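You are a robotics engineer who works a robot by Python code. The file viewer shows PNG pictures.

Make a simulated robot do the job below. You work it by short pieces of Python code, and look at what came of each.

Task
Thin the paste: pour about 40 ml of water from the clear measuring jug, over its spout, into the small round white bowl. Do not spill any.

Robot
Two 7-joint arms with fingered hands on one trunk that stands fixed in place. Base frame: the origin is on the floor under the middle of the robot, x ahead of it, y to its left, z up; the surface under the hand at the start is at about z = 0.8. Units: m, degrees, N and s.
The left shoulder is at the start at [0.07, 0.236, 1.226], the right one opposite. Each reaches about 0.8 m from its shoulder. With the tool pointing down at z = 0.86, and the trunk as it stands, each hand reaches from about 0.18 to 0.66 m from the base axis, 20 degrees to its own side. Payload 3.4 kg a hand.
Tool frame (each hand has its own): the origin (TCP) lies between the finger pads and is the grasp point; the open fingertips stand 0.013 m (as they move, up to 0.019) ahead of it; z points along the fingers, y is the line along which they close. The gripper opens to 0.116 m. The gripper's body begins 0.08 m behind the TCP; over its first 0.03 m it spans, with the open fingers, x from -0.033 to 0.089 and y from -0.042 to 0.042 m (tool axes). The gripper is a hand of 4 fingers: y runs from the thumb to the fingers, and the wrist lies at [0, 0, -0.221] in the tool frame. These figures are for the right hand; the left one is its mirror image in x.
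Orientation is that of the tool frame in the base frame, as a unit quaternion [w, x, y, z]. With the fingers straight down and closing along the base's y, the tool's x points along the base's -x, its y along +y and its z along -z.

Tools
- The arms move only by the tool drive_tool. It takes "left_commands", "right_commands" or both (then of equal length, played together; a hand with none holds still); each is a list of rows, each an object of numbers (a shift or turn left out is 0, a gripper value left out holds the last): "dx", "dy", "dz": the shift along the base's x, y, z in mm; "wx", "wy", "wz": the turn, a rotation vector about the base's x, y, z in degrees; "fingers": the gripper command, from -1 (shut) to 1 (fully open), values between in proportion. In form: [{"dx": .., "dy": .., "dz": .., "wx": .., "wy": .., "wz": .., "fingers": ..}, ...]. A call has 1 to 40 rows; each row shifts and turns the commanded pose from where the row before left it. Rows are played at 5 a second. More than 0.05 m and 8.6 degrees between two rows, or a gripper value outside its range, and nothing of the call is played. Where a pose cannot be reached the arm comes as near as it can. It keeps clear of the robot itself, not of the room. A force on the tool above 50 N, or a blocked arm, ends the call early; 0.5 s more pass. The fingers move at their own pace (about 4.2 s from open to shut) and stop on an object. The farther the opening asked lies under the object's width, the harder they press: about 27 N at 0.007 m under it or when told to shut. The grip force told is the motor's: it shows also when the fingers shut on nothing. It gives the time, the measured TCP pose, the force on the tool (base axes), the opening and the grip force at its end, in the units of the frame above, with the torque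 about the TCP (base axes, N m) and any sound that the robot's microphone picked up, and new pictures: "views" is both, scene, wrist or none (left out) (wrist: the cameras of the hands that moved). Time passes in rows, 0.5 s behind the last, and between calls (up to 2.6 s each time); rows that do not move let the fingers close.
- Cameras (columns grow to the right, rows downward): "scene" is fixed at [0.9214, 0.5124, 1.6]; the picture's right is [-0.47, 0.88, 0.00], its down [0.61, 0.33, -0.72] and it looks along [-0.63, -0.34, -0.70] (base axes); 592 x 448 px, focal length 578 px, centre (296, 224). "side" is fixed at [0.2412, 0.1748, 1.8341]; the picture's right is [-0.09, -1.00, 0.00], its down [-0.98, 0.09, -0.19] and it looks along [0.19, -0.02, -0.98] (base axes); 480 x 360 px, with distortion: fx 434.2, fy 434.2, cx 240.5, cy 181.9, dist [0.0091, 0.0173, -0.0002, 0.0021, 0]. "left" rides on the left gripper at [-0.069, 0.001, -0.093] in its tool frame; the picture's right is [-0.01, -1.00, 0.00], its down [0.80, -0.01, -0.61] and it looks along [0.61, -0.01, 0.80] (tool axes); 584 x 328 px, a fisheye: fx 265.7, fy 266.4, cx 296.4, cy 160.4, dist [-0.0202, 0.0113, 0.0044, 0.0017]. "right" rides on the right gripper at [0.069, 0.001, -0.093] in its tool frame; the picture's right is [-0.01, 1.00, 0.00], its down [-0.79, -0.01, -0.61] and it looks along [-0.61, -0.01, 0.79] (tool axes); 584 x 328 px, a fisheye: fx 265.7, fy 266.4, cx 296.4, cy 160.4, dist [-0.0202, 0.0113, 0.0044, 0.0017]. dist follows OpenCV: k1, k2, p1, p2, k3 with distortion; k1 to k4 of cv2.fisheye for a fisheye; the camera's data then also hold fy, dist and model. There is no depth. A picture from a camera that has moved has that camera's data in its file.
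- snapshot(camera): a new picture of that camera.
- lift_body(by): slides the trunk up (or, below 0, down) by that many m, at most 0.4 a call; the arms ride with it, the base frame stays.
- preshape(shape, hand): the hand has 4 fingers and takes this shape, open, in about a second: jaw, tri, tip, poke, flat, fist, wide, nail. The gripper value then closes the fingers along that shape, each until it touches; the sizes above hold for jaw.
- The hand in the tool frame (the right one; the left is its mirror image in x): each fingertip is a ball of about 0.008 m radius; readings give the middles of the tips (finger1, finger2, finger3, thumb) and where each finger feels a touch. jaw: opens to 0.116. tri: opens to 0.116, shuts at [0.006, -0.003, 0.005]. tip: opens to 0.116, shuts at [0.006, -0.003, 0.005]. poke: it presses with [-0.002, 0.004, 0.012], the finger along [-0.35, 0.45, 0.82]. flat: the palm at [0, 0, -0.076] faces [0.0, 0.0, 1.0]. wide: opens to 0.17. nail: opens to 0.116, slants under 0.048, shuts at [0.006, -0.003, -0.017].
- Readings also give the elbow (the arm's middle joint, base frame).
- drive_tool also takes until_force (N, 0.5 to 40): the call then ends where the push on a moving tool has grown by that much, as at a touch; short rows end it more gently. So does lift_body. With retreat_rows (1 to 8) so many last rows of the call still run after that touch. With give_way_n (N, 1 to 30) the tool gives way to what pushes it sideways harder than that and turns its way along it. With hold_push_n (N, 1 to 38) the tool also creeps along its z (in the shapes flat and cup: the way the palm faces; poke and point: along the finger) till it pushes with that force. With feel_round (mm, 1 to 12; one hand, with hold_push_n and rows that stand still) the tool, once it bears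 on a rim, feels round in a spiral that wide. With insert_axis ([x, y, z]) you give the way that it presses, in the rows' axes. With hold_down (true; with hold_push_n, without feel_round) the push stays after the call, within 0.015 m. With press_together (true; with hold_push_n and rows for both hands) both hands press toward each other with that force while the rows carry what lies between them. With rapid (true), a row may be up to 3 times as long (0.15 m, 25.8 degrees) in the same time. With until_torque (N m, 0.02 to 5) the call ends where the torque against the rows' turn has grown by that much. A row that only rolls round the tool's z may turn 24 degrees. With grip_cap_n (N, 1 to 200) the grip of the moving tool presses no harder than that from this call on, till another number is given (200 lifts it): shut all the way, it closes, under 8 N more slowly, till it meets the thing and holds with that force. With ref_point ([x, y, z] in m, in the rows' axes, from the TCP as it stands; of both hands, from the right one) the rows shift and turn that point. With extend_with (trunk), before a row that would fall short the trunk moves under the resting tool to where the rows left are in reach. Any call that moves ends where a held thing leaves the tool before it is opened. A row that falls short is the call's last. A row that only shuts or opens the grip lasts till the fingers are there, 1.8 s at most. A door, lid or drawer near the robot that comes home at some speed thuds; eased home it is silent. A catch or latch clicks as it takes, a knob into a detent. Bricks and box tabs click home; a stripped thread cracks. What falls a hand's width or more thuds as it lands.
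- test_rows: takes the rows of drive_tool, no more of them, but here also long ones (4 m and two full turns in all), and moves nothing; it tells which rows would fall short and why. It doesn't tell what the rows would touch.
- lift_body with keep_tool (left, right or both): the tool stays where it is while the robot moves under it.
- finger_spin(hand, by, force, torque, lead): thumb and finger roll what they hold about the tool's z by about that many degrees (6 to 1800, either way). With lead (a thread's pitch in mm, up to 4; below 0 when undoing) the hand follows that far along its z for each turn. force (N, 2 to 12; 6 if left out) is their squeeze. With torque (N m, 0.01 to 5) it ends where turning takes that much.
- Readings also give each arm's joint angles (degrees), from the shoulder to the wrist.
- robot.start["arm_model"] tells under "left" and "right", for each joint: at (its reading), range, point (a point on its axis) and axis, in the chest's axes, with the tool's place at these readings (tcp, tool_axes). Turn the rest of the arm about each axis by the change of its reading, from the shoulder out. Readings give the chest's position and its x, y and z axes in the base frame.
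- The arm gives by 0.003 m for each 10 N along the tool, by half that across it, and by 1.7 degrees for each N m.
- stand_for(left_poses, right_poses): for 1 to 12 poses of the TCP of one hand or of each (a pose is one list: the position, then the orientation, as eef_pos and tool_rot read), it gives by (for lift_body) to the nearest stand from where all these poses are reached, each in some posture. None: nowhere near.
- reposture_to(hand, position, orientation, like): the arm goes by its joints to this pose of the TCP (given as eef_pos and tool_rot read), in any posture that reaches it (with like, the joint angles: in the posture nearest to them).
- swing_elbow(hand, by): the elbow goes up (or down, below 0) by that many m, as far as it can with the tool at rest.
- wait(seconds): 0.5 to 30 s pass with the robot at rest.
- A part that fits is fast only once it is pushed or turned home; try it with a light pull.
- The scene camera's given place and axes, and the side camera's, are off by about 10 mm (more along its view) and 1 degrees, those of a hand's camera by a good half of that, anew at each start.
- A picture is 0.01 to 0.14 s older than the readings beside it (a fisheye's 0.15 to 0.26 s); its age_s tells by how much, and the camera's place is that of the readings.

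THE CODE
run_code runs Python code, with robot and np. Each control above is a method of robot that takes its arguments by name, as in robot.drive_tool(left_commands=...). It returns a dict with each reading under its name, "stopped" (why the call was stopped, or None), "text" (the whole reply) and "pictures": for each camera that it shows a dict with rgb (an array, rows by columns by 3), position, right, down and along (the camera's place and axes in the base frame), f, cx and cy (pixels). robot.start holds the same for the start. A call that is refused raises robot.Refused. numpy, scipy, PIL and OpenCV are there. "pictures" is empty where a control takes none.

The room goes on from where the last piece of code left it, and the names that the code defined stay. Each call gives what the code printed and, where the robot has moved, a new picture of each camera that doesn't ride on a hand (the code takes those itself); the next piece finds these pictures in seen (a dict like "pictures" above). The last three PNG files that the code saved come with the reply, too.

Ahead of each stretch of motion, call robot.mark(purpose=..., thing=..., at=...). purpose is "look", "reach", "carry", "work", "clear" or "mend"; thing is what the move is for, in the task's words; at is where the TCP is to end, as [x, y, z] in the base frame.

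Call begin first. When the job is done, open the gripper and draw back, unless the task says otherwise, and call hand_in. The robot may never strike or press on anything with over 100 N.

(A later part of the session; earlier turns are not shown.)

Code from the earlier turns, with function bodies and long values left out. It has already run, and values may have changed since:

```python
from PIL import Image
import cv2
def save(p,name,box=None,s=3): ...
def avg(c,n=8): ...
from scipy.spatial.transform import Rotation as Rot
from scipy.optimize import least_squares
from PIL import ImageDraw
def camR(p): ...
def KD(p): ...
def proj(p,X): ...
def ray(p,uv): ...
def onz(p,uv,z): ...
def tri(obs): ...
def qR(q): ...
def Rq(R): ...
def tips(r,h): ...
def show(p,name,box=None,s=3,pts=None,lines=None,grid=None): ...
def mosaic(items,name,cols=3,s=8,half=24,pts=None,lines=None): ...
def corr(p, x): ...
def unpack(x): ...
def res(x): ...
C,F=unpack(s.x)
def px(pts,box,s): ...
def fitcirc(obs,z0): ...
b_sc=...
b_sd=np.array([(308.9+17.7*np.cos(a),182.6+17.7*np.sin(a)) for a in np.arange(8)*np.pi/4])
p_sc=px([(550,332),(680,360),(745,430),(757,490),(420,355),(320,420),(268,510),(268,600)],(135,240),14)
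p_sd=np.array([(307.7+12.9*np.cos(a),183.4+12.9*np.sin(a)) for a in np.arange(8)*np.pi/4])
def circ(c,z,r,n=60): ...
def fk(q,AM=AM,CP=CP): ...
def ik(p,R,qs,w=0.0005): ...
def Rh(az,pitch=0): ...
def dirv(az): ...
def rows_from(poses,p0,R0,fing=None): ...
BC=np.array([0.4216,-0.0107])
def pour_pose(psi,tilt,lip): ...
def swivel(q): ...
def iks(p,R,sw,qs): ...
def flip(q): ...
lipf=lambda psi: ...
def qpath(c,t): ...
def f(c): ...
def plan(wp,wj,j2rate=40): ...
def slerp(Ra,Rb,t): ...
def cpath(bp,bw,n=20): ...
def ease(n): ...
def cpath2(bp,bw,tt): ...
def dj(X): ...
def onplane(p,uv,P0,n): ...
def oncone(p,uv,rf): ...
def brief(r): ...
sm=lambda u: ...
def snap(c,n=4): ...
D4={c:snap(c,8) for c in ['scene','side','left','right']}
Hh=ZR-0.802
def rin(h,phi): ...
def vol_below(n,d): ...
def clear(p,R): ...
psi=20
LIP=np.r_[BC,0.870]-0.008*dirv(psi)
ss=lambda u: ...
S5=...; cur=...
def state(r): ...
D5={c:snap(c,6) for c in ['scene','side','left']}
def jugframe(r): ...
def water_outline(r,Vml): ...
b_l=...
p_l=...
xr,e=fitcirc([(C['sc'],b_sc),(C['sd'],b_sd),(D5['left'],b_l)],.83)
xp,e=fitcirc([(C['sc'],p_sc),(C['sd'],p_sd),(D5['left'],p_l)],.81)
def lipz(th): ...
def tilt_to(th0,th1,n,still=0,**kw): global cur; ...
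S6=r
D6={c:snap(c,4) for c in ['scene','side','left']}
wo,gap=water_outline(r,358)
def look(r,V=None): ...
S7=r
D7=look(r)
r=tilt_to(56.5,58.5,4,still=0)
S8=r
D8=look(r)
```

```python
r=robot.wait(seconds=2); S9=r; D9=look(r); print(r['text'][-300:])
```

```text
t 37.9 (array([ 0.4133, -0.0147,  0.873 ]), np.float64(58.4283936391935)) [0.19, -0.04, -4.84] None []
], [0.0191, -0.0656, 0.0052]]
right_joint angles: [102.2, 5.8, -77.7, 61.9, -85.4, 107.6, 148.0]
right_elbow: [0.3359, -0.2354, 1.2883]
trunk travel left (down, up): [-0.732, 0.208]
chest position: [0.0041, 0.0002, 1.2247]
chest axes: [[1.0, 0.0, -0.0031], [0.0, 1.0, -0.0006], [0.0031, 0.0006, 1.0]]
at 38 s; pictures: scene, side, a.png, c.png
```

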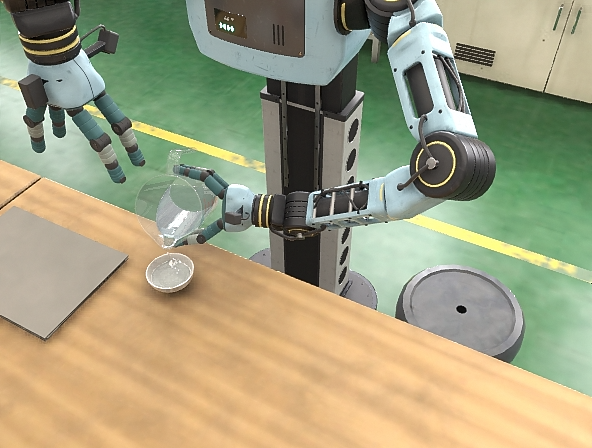

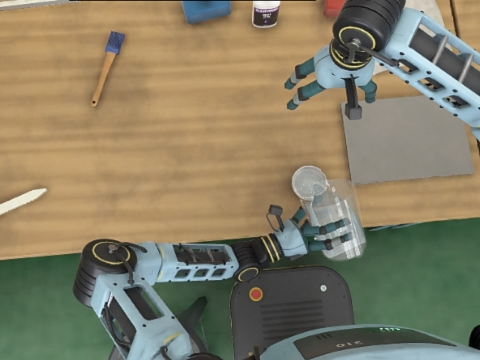

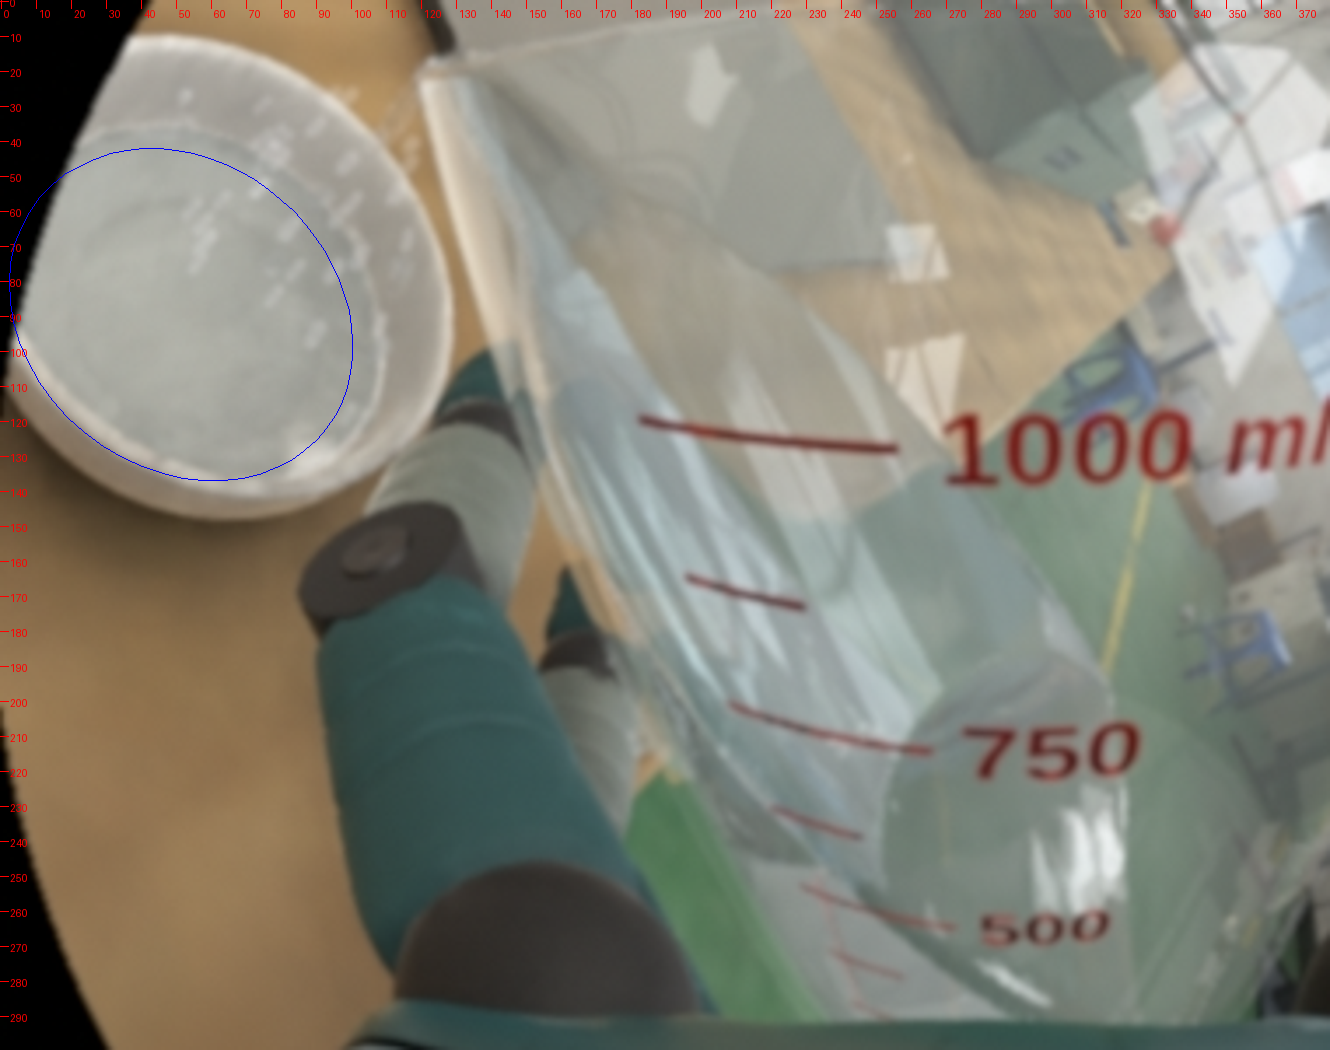

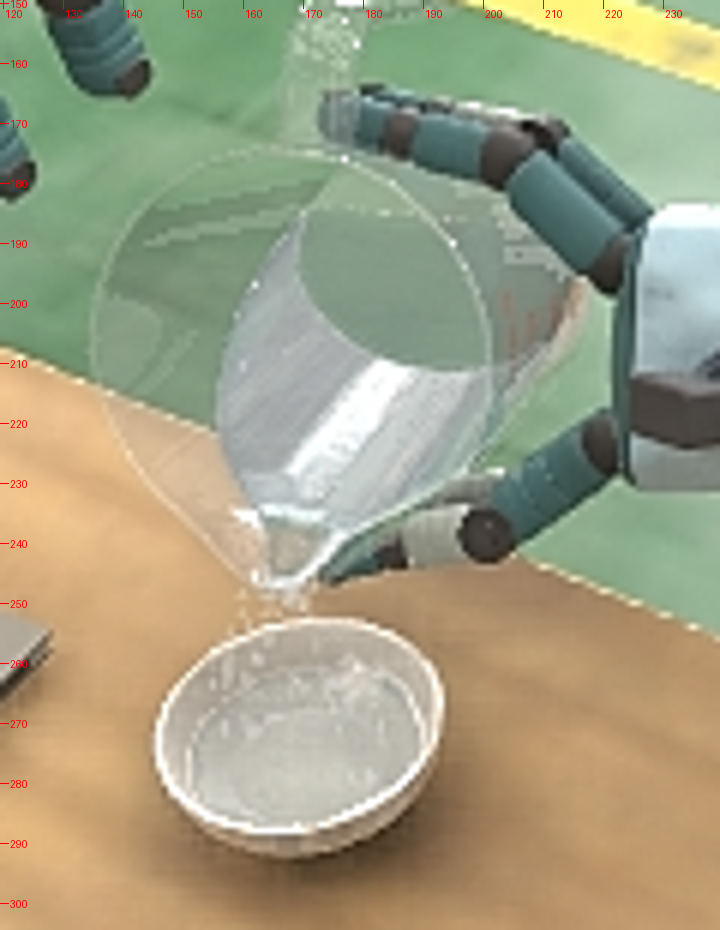

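```python
D10={c:snap(c,4) for c in ['scene','left','side']}
M=Image.new('RGB',(5*300,780))
for i,Dd in enumerate([D6,D7,D8,D9,D10]):
    M.paste(show(Dd['left'],None,(290,165,340,295),s=6,grid=10),(300*i,0))
M.save('b.png')
M=Image.new('RGB',(3*560,640))
for i,Dd in enumerate([D8,D9,D10]):
    M.paste(show(Dd['left'],None,(0,0,140,160),s=4,grid=10),(560*i,0))
M.save('a.png')
mosaic([(D9['scene'],(170,268)),(D10['scene'],(170,268)),(D10['side'],(312,186))],'c.png',s=8,half=34)
```

```text
at 41 s; pictures: b.png, a.png, c.png
```

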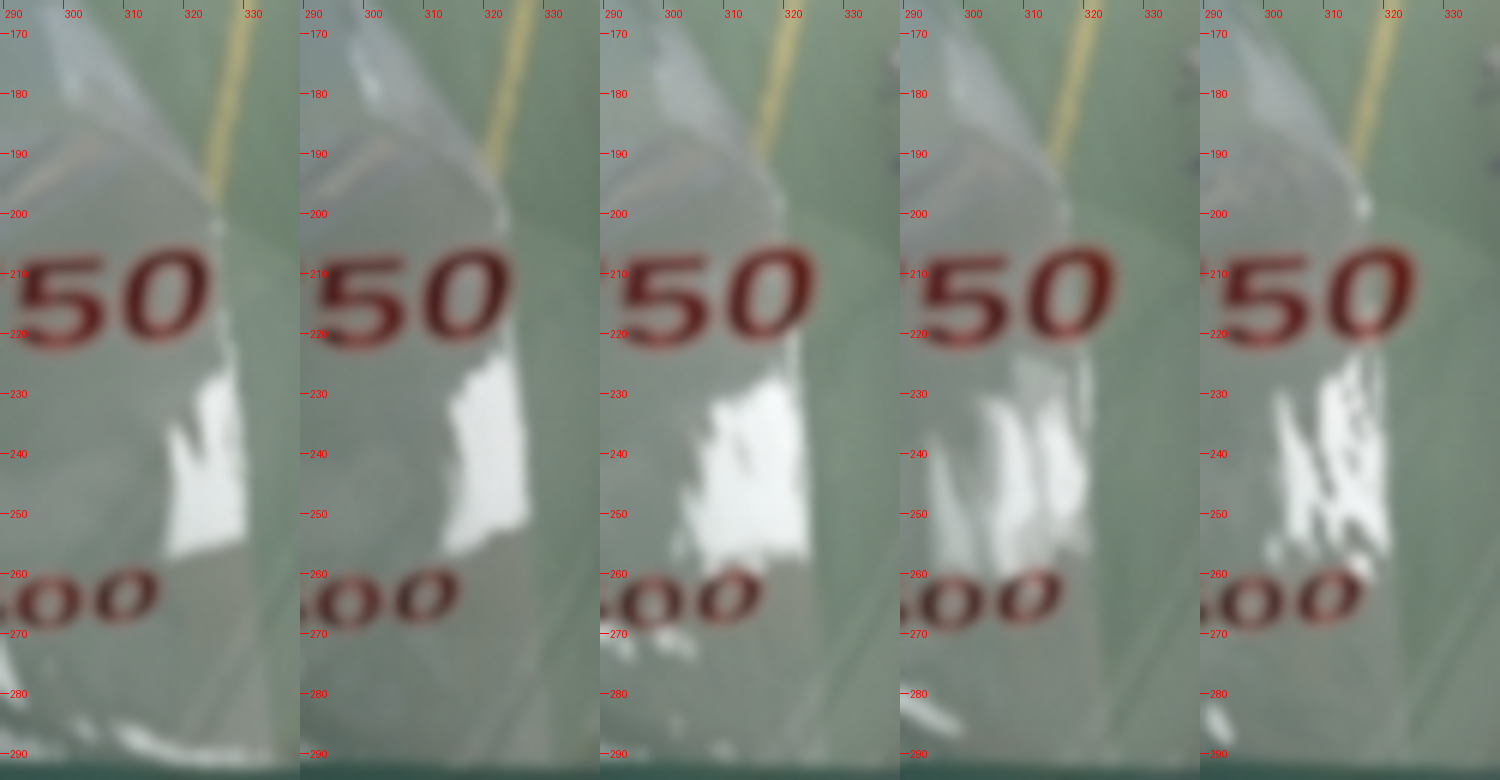

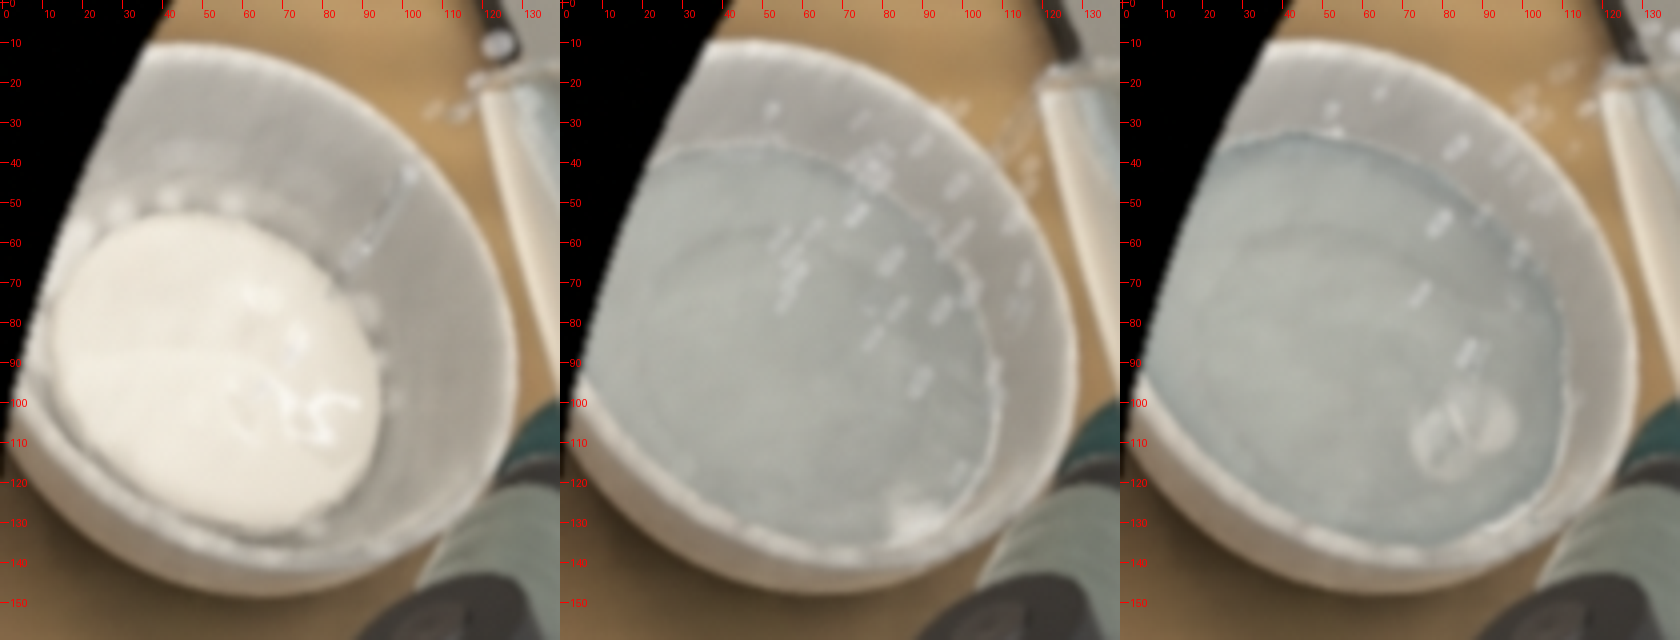

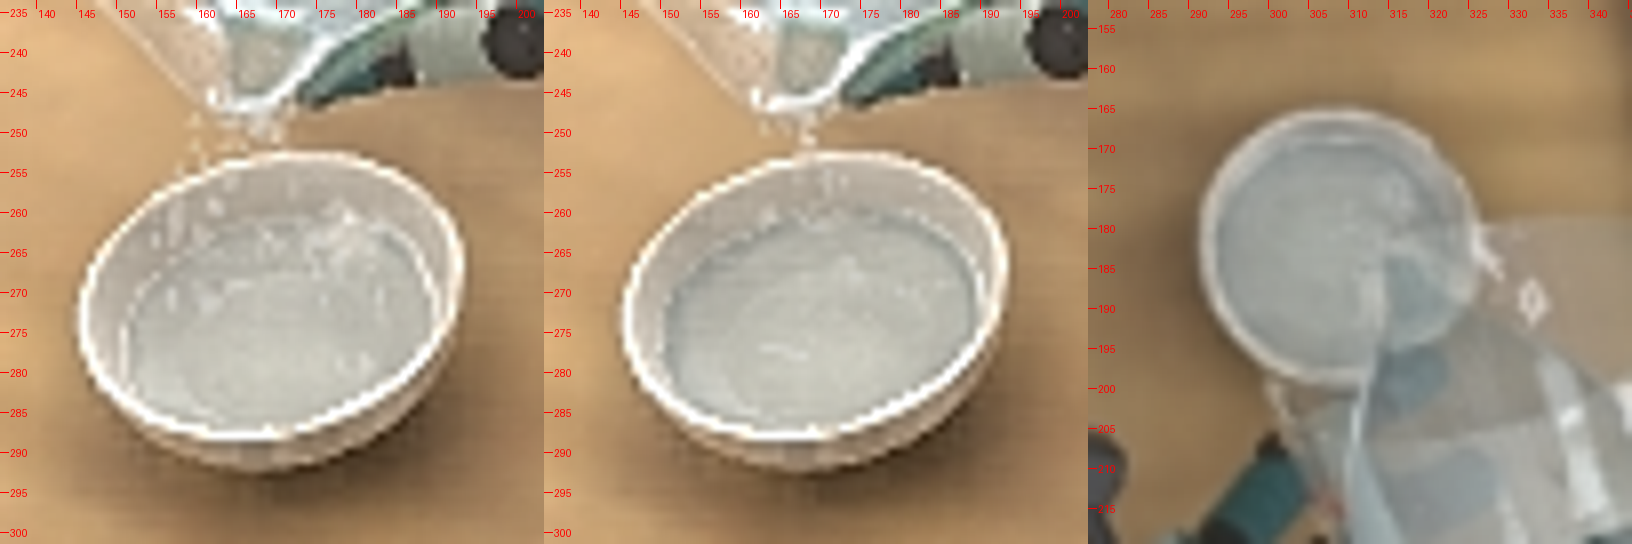

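```python
w1=robot.wait(seconds=3); print(w1['t'],w1['left_mean force'])
D11={c:snap(c,4) for c in ['scene','left','side']}
def edge(p,u0):
    im=p['rgb'].astype(float); c=(im[...,0]+im[...,2])/2-im[...,1]
    vs=np.arange(272,286); us=[]
    prof=np.mean([np.interp(np.arange(-8,9,.25)+u0+0.085*(v-250),np.arange(584),c[v]) for v in vs],0)
    a,b=prof[:12].mean(),prof[-12:].mean()
    return u0-8.125+np.clip((prof-b)/(a-b),0,1).sum()*.25
def jugvol(p,r,u):
    o,M=jugframe(r); X=onplane(p,[(u,250)],o,M[:,2])[0]
    return vol_below(M[2],X[2]-o[2])
def red(p):
    im=p['rgb'].astype(np.float32); return np.clip((im[...,0]-im[...,1])/(im[...,0]+im[...,1]+1)-0.12,0,1)
def cen(p,box):
    w=red(p)[box[1]:box[3],box[0]:box[2]]; yy,xx=np.mgrid[box[1]:box[3],box[0]:box[2]]; return np.round([(w*xx).sum()/w.sum(),(w*yy).sum()/w.sum()],2)
for nm,Dd,rr,u in [('5',D5,S5,339.5),('6',D6,S6,330.3),('7',D7,S7,327.7),('8',D8,S8,324.3),('9',D9,S9,321.3),('10',D10,S9,320.6),('11',D11,w1,320.2)]:
    e=edge(Dd['left'],u); print(nm,round(state(rr)[1],2),u,round(jugvol(Dd['left'],rr,u),1),round(e,2),round(jugvol(Dd['left'],rr,e),1),cen(Dd['left'],(270,200,332,228)),cen(Dd['left'],(275,255,322,273)))
l10=px([(105,148),(170,133),(235,141),(300,168),(365,214),(415,275),(442,340),(446,410),(430,480)],(0,0),4)
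l9=px([(95,162),(160,143),(225,146),(300,178),(360,222),(410,285),(433,350),(435,420),(415,485)],(0,0),4)
l8=px([(70,270),(120,225),(180,212),(250,228),(320,275),(365,335),(380,400),(360,465),(310,510)],(0,0),4)
l7=px([(60,210),(110,178),(165,170),(230,187),(290,232),(340,295),(360,365),(345,430)],(0,0),3.5)
rim10=px([(160,48),(230,50),(300,73),(370,115),(440,190),(490,275),(510,360),(500,430)],(0,0),4)
def fitlevel(p,uv,c):
    s=least_squares(lambda x:np.linalg.norm(onz(p,uv,x[0])[:,:2]-c,axis=1)-x[1],[.82,.03]); return s.x,np.round(s.fun*1000,1)
for nm,p,uv in [('7',D7['left'],l7),('8',D8['left'],l8),('9',D9['left'],l9),('10',D10['left'],l10),('rim',D10['left'],rim10)]: print(nm,fitlevel(p,uv,xr[:2]))
M=Image.new('RGB',(2*840,960))
for i,Dd in enumerate([D10,D11]): M.paste(show(Dd['left'],None,(0,0,140,160),s=6,grid=10),(840*i,0))
M.save('a.png')
```

```text
46.5 [0.1, -0.06, -4.56]
5 49.76 339.5 343.9 343.08 366.0 [301.92 214.52] [302.36 264.27]
6 55.09 330.3 321.3 331.43 328.8 [301.87 214.38] [300.8  264.07]
7 56.67 327.7 334.2 328.02 336.5 [300.94 214.27] [301.83 264.01]
8 58.43 324.3 352.0 323.49 345.8 [303.17 213.65] [303.02 264.2 ]
9 58.43 321.3 329.5 320.96 327.0 [303.52 213.67] [300.24 264.77]
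10 58.43 320.6 324.4 320.79 325.8 [303.57 213.7 ] [302.3  264.55]
11 58.35 320.2 321.8 317.15 300.3 [296.97 215.13] [299.11 265.53]
7 (array([0.8112, 0.0323]), array([-1.5, -0.3,  0.4,  0.4, -0.8,  0.3,  1. ,  0.5]))
8 (array([0.811, 0.027]), array([-1.9, -1.4, -1. , -0.8,  0.2,  1.7,  2.1,  1.1,  0.1]))
9 (array([0.8162, 0.036 ]), array([-2.4, -1.5, -0.5, -0.4,  0.6,  1.6,  1.3,  0.7,  0.6]))
10 (array([0.8164, 0.0378]), array([-2.7, -1.5, -0.9, -0.4,  0.8,  1.8,  1.7,  0.7,  0.5]))
rim (array([0.8281, 0.0429]), array([-1.3, -0.1,  0.1,  0.4, -0.2,  0.5,  0.7, -0. ]))
at 47 s; pictures: scene, side, a.png
```

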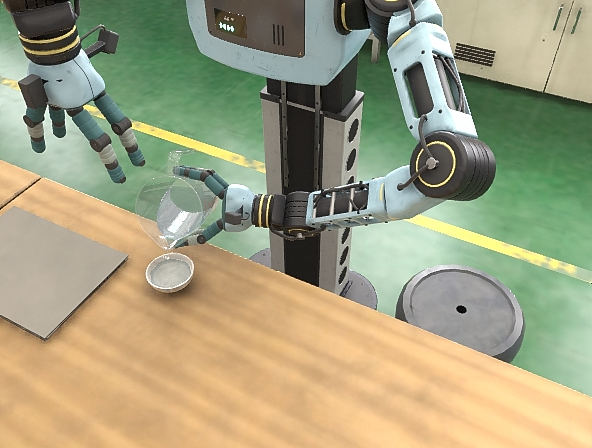

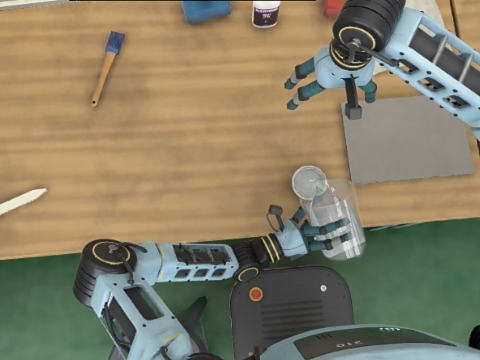

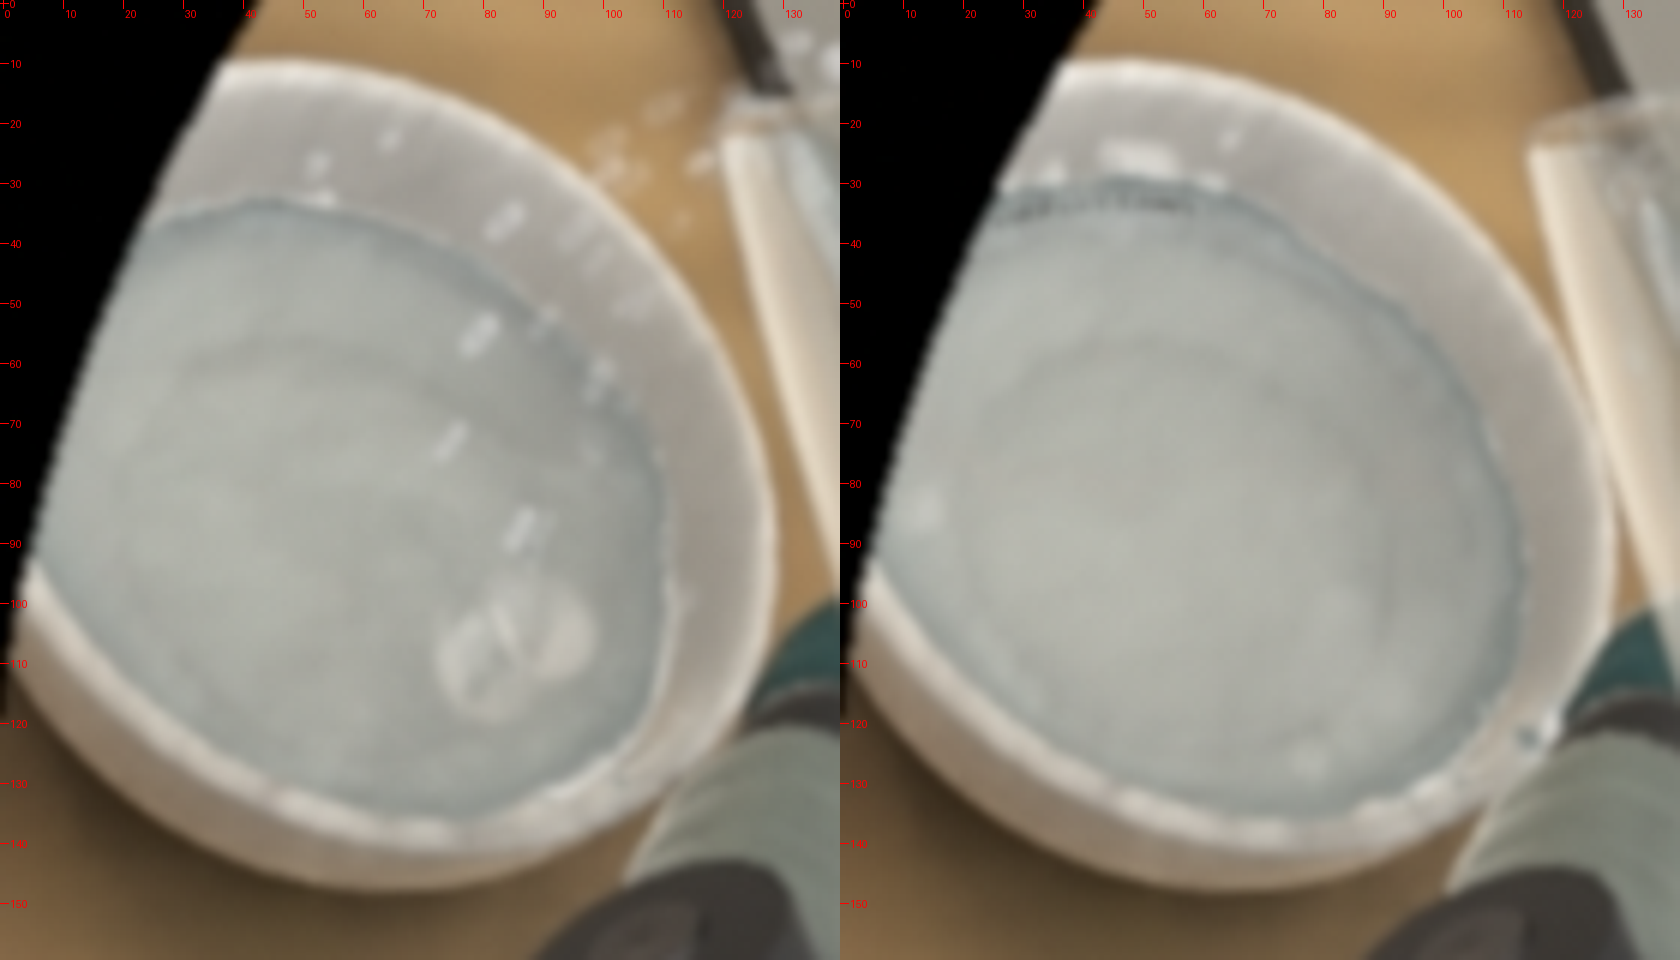

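```python
brief(S9); brief(w1)
D12={c:snap(c,4) for c in ['scene','left','side']}
M=Image.new('RGB',(1168,656*2))
for i,Dd in enumerate([D11,D12]): M.paste(show(Dd['left'],None,s=2,grid=20),(0,656*i))
M.save('a.png')
mosaic([(D10['scene'],(170,268)),(D11['scene'],(170,268)),(D12['scene'],(170,268)),(D10['side'],(312,186)),(D11['side'],(312,186)),(D12['side'],(312,186))],'c.png',s=7,half=36)
print(cen(D12['left'],(270,200,332,228)),edge(D12['left'],318))
```

```text
t: 37.9
left_eef_pos: [0.3271, -0.0429, 0.9008]
left_tool_rot: [0.308, 0.071, 0.703, -0.637]
left_ft_force: [-0.3, -0.3, -4.4]
left_mean force: [0.19, -0.04, -4.84]
left_wrist_torque: [0.04, -0.1, 0.02]
left_gripper_width: 0.1114
left_finger_force: 24.2
left_shape: wide
left_fingertips: [[-0.0194, 0.0683, 0.0032], [0.0196, 0.0638, 0.004], [0.0188, -0.061, 0.0053], [-0.0188, -0.0634, 0.0039]]
left_touch: [[-0.019, 0.0636, -0.0014], [0.0177, 0.0581, -0.0021], [0.0184, -0.0547, -0.0001], [-0.0193, -0.058, -0.0001]]
left_joint angles: [57.8, 41.8, -123.7, 110.6, 76.3, 41.9, 118.1]
left_elbow: [0.2493, 0.4013, 1.0965]
chest position: [0.0041, 0.0002, 1.2247] | stopped: None
t: 46.5
left_eef_pos: [0.3271, -0.0429, 0.9008]
left_tool_rot: [0.308, 0.072, 0.703, -0.637]
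left_ft_force: [0.1, -0.9, -4.7]
left_mean force: [0.1, -0.06, -4.56]
left_wrist_torque: [0.06, -0.08, 0.04]
left_gripper_width: 0.1097
left_finger_force: 24.2
left_shape: wide
left_fingertips: [[-0.0197, 0.0696, 0.0023], [0.0188, 0.064, 0.0048], [0.0194, -0.0595, 0.0046], [-0.0191, -0.061, 0.0039]]
left_touch: [[-0.0187, 0.0649, -0.0021], [0.0184, 0.0591, -0.0033], [0.0175, -0.0541, -0.0003], [-0.0187, -0.0568, -0.0002]]
left_joint angles: [57.8, 41.8, -123.7, 110.6, 76.3, 41.9, 118.1]
left_elbow: [0.2493, 0.4013, 1.0965]
chest position: [0.0041, 0.0002, 1.2247] | stopped: None
[296.79 215.16] 317.6076391391942
at 47 s; pictures: a.png, c.png
```

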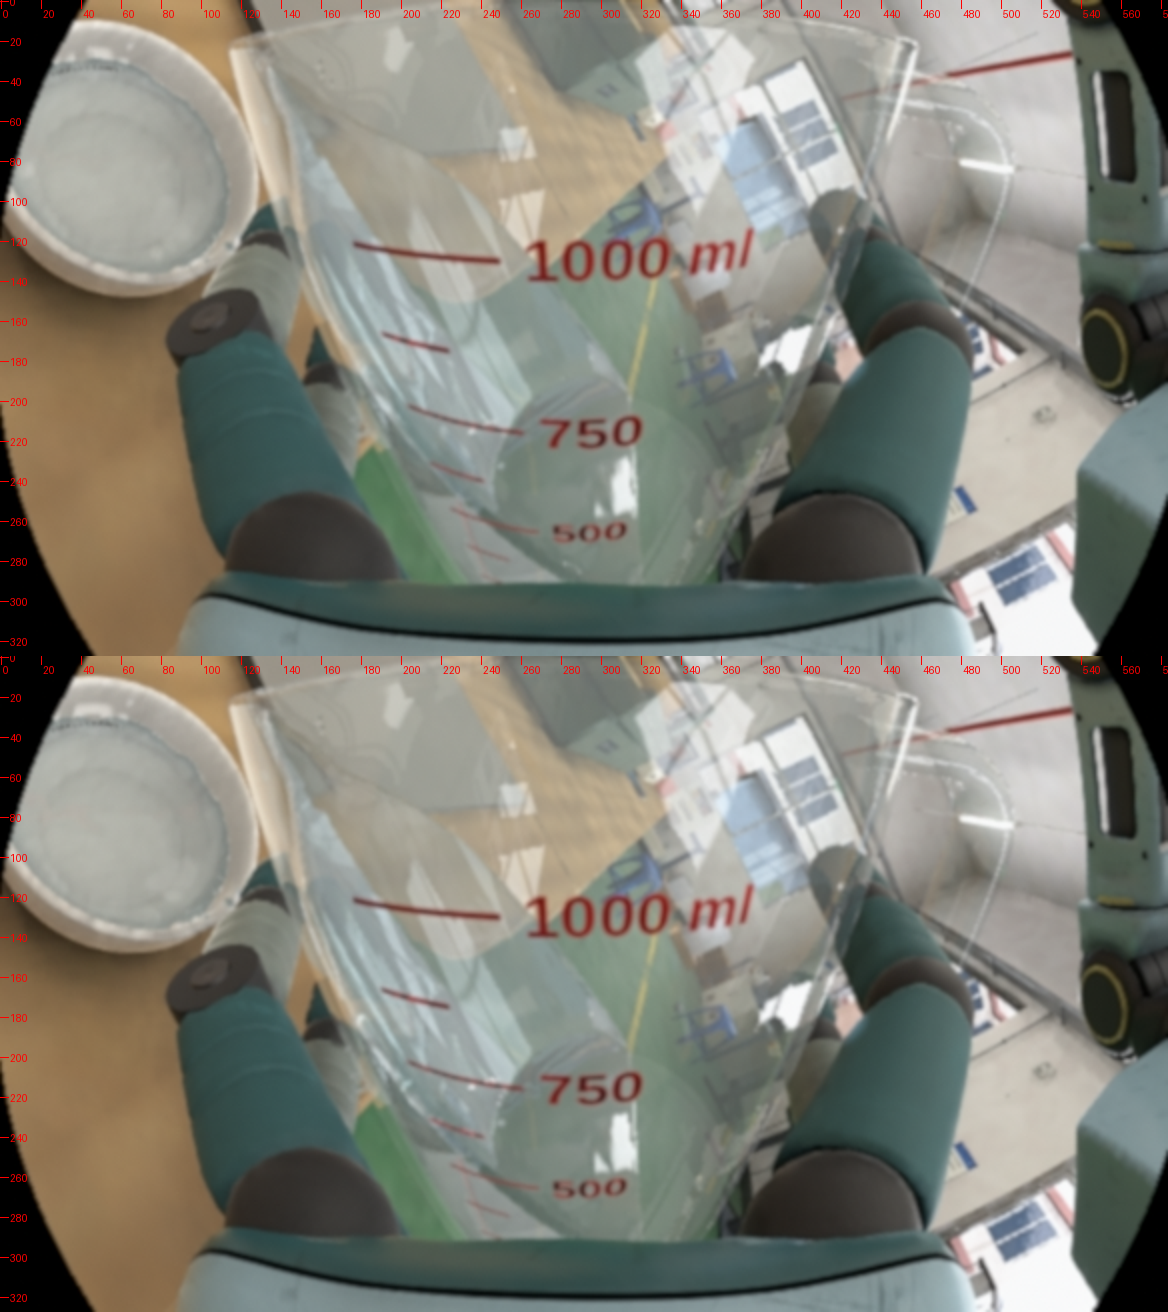

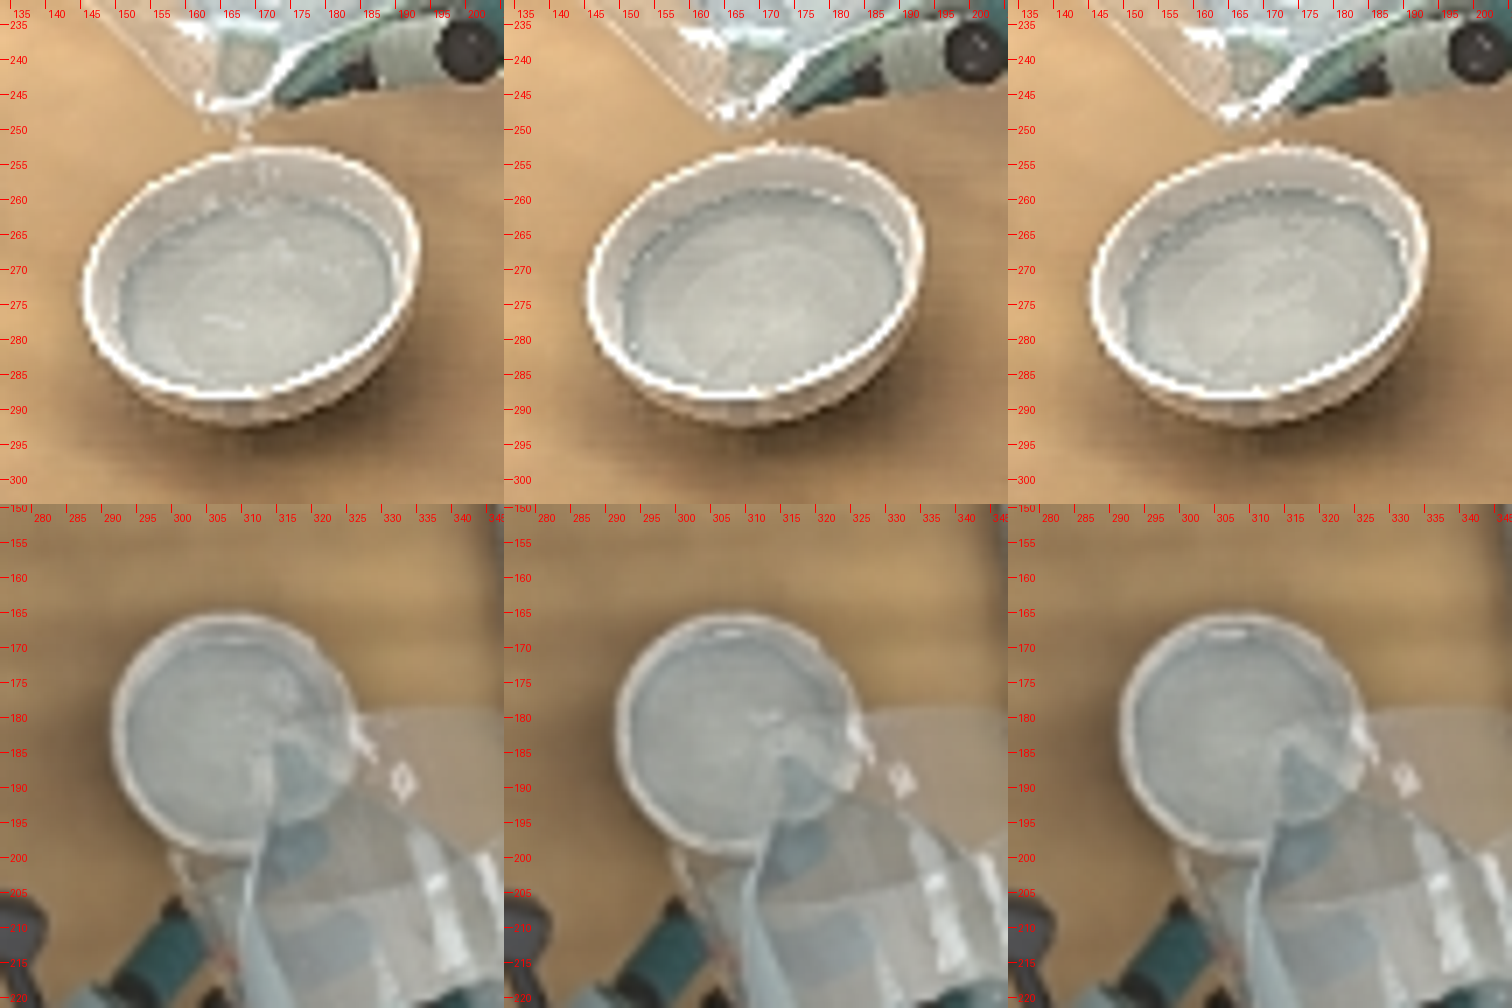

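```python
D13={c:snap(c,10) for c in ['scene','left','side']}
from scipy.ndimage import map_coordinates
def polar(p,c,z,rs,angs):
    X=np.array([[c[0]+r_*np.cos(a),c[1]+r_*np.sin(a),z] for r_ in rs for a in angs]); uv=proj(p,X)
    return np.stack([map_coordinates(p['rgb'][...,k].astype(float),[uv[:,1],uv[:,0]],order=3) for k in range(3)],-1).reshape(len(rs),len(angs),3)
rs_=np.arange(0.010,0.050,0.0001); angs=np.radians(np.arange(0,360,.5))
M=Image.new('RGB',(1440,1200))
for j,c in enumerate(['scene','side','left']):
    for i,p in enumerate([{'scene':D6['scene'],'side':D4['side'],'left':D7['left']}[c],D13[c]]):
        im=Image.fromarray(np.clip(polar(p,BC,0.830,rs_,angs),0,255).astype(np.uint8)); d=ImageDraw.Draw(im)
        for k in range(10,50,5): d.line([0,(k-10)*10,8,(k-10)*10],fill='red'); d.text((10,(k-10)*10-5),str(k),fill='red')
        M.paste(im,(720*i,400*j))
M.save('a.png')
M=Image.new('RGB',(1440,1320))
for i,Dd in enumerate([D5,D6,D7,D10,D12,D13]): M.paste(show(Dd['left'],None,(190,220,310,293),s=6,grid=10),(720*(i%2),440*(i//2)))
M.save('b.png')
```

```text
at 47 s; pictures: a.png, b.png
```

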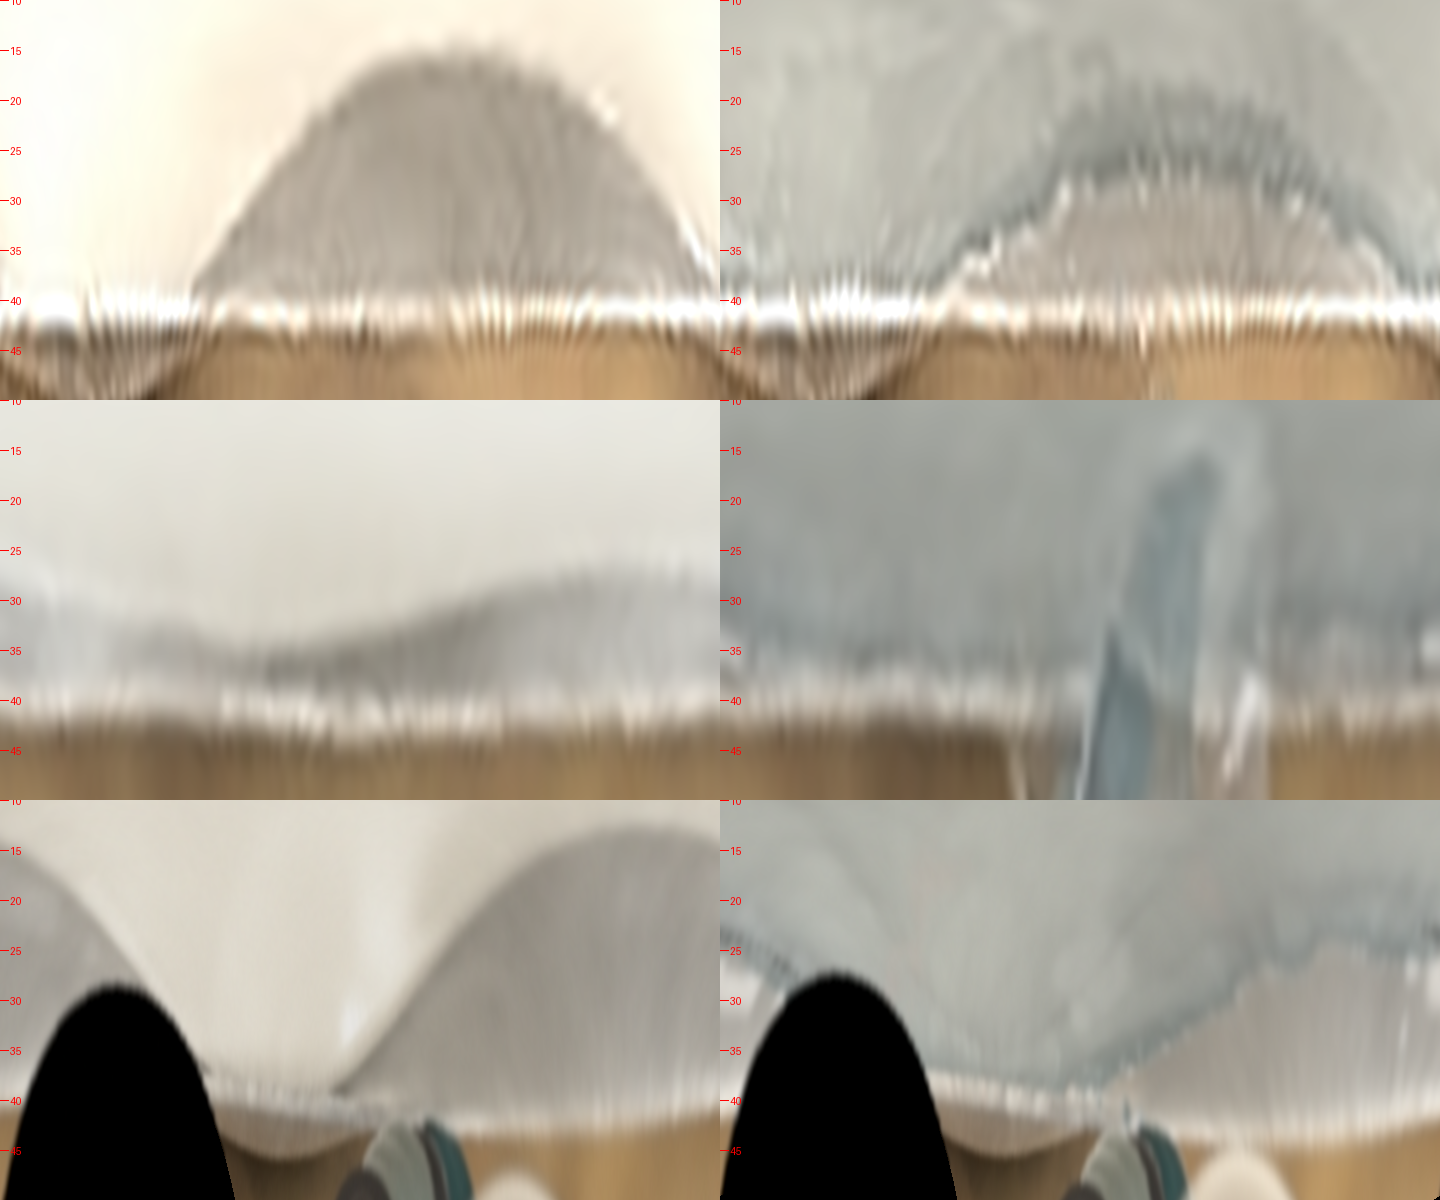

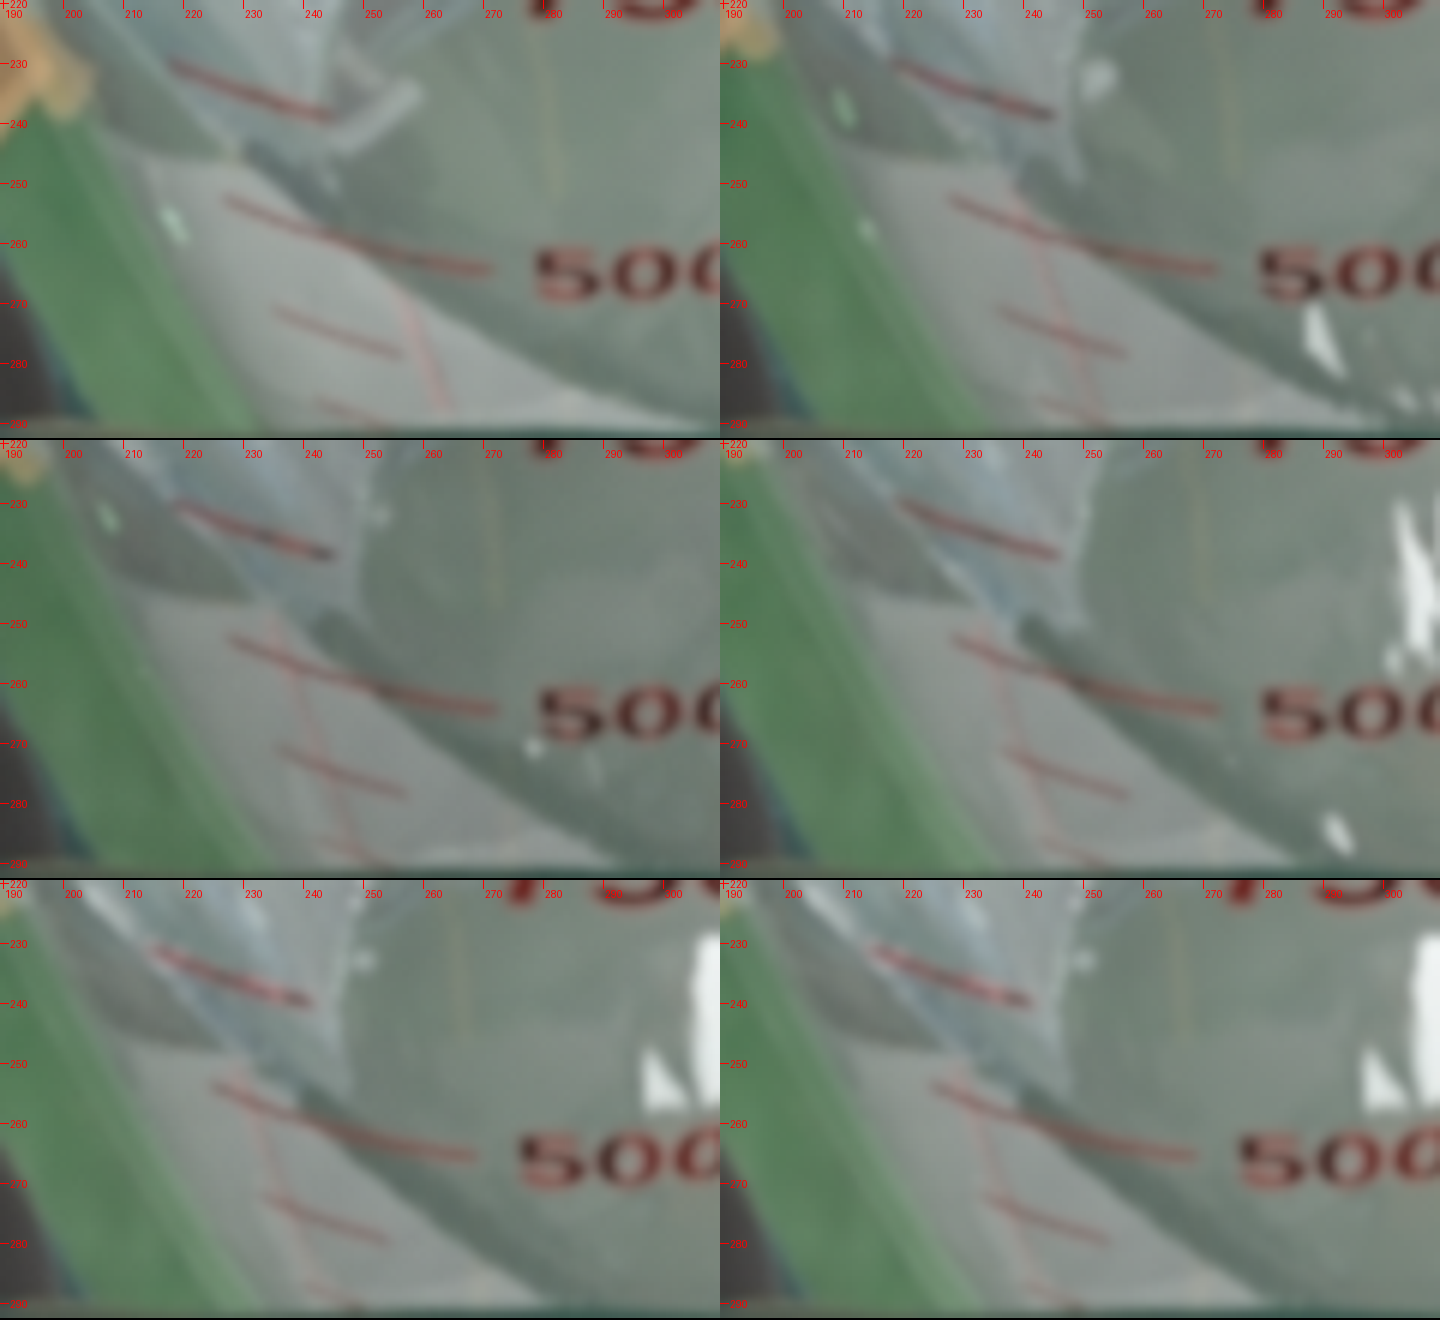

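```python
from scipy.ndimage import gaussian_filter
def red2(p):
    im=p['rgb'].astype(np.float32); return np.clip(np.log((im[...,0]+5)/(im[...,1]+5))-0.1,0,1.2).astype(np.float32)
REF=D7['left']; oR,MR=jugframe(S7)
def cone_hit(p,uv,o,M,dr=0,far=False):
    out=[]
    for d in ray(p,uv):
        t=np.linspace(0,.25,12501); Xs=(p['position']+t[:,None]*d-o)@M
        k=np.hypot(Xs[:,0],Xs[:,1])<0.0478+0.0089*Xs[:,2]/Hh+dr
        out.append(Xs[np.nonzero(k)[0][-1 if far else 0]])
    return np.array(out)
fp=np.array([(183,121),(253,129),(278,130),(330,128),(368,126),(197,166),(227,174),(209,202),(263,214),(283,215),(318,214),(220,231),(243,238),(229,253),(270,264),(285,265),(308,265)])
FP=cone_hit(REF,fp,oR,MR,0.002)
def track(p):
    a,b=red2(REF),red2(p); out=[]
    for u,v in fp:
        T_=cv2.resize(a[v-9:v+10,u-9:u+10],None,fx=8,fy=8,interpolation=cv2.INTER_CUBIC)
        S_=cv2.resize(b[v-14:v+15,u-19:u+20],None,fx=8,fy=8,interpolation=cv2.INTER_CUBIC)
        m=cv2.matchTemplate(S_,T_,cv2.TM_CCOEFF_NORMED); j,i=np.unravel_index(m.argmax(),m.shape); out.append((u+i/8-10,v+j/8-5))
    return np.array(out)
def regjug(p,r):
    o,M=jugframe(r); uv=track(p); c=np.array([0,0,.08])
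    def tf(x):
        M2=M@Rot.from_rotvec(x[3:]).as_matrix(); return o+M@(x[:3]+c)-M2@c,M2
    def f(x):
        o2,M2=tf(x); return np.r_[(proj(p,o2+FP@M2.T)-uv).ravel()/.3,x[:3]/.002,x[3:]/.01]
    s=least_squares(f,np.zeros(6),loss='soft_l1',x_scale=.001); return tf(s.x)+(s.x,)
def nearline(p):
    im=gaussian_filter(p['rgb'].astype(float),(.6,.6,0)); c=(im[...,0]+im[...,2])/2; out=[]
    for v in range(271,285,2):
        u0=int(272+(v-280)*1.4); us=np.arange(u0-11,u0+12); gq=-np.gradient(c[v])[us]; i=np.argmax(gq[2:-2])+2
        w=np.clip(gq[i-2:i+3]-gq[i]*.5,0,None); out.append(((us[i-2:i+3]*w).sum()/w.sum(),v))
    return np.array(out)
def jugvol2(p,r):
    o,M,x=regjug(p,r); X=cone_hit(p,nearline(p),o,M); v=[vol_below(M[2],q@M[2]) for q in X[::2]]
    return np.mean(v),np.round(v),np.round(x[:3]*1000,1),np.round(np.degrees(x[3:]),2),np.round(X.mean(0),3)
for nm,Dd,rr in [('5',D5,S5),('6',D6,S6),('7',D7,S7),('8',D8,S8),('9',D9,S9),('10',D10,S9),('11',D11,w1),('12',D12,w1),('13',D13,w1)]:
    print(nm,*jugvol2(Dd['left'],rr))
```

```text
5 379.9608808850014 [378. 382. 384. 375.] [-1.9 -0.  -0.9] [1.18 0.18 0.42] [0.006 0.051 0.052]
6 366.1207392026298 [364. 363. 366. 371.] [0.9 1.1 0.3] [ 0.12  0.09 -0.08] [0.005 0.051 0.052]
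7 358.1324307243983 [360. 357. 358. 358.] [0. 0. 0.] [0. 0. 0.] [0.006 0.051 0.051]
8 369.6464432868188 [367. 370. 374. 368.] [-1.5  0.6 -0.7] [ 0.39  0.01 -0.17] [0.006 0.051 0.052]
9 347.2787252971841 [347. 348. 347. 347.] [-1.6  0.6 -0.5] [ 0.24  0.08 -0.24] [0.007 0.05  0.051]
10 334.32187981433856 [337. 331. 334. 336.] [-1.5  0.6 -0.5] [ 0.27  0.06 -0.2 ] [0.008 0.05  0.051]
11 338.1195306434245 [340. 341. 337. 335.] [ 0.1  0.9 -0.6] [0.07 0.03 0.24] [0.009 0.05  0.051]
12 334.9120694333849 [338. 339. 331. 332.] [-0.   0.9 -0.5] [ 0.03 -0.    0.14] [0.009 0.05  0.051]
13 335.1893580267559 [338. 339. 332. 332.] [-0.   0.9 -0.5] [ 0.03 -0.    0.13] [0.009 0.05  0.051]
at 47 s; pictures: none, as the robot has not moved
```

```python
LIP2=np.r_[BC,0.873]+0.003*dirv(psi)+0.001*dirv(psi+90)
L1=np.r_[LIP[:2],lipz(58.5)]
path=[pour_pose(psi,58.5+0.55*sm((i-4)/5),L1+(LIP2-L1)*sm(i/8)) for i in range(1,10)]
cl=np.min([clear(*w) for w in path],0); print(cl)
def bowl_level(p):
    a=np.radians(np.arange(196,257,1.)); im=polar(p,BC,0.830,rs_,a).mean(1); c=im[:,0]-im[:,2]*.5-im[:,1]*.5
    lum=im.mean(1); g_=np.gradient(gaussian_filter(lum,4)); k=(rs_>.02)&(rs_<.036)
    return round(rs_[k][np.argmax(g_[k])]*1000,1)
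print([bowl_level(Dd['scene']) for Dd in (D9,D10,D11,D12,D13)])
if cl.min()>0.005:
    robot.mark(purpose='work',thing='water from the measuring jug into the white bowl',at=[float(v) for v in path[-1][0]])
    r=robot.drive_tool(left_commands=rows_from(path,*cur)); cur=path[-1]; E=[]
    for k in range(3):
        if k: r=robot.wait(seconds=2)
        Dd={c:snap(c,2) for c in ['scene','left']}; E.append((Dd,r))
        print(r['t'],state(r),r.get('left_mean force'),round(jugvol2(Dd['left'],r)[0]),bowl_level(Dd['scene']))
    M=Image.new('RGB',(1680,1200))
    for i,(Dd,rr) in enumerate(E):
        M.paste(show(Dd['left'],None,(0,0,160,183),s=3.5,grid=10),(560*i,0)); M.paste(show(Dd['scene'],None,(130,225,210,305),s=7,grid=10),(560*i,640))
    M.save('a.png')
```

```text
[0.0146 0.0079]
[np.float64(27.1), np.float64(23.9), np.float64(27.8), np.float64(27.8), np.float64(27.8)]
49.7 (array([ 0.4225, -0.0095,  0.8739]), np.float64(59.498742608748636)) None 351 27.7
51.9 (array([ 0.4224, -0.0094,  0.8737]), np.float64(59.579718651990056)) [0.01, -0.27, -4.57] 324 28.1
54.1 (array([ 0.4224, -0.0094,  0.8737]), np.float64(59.579718651990056)) [0.11, 0.07, -4.5] 324 28.9
at 54 s; pictures: scene, side, a.png
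```

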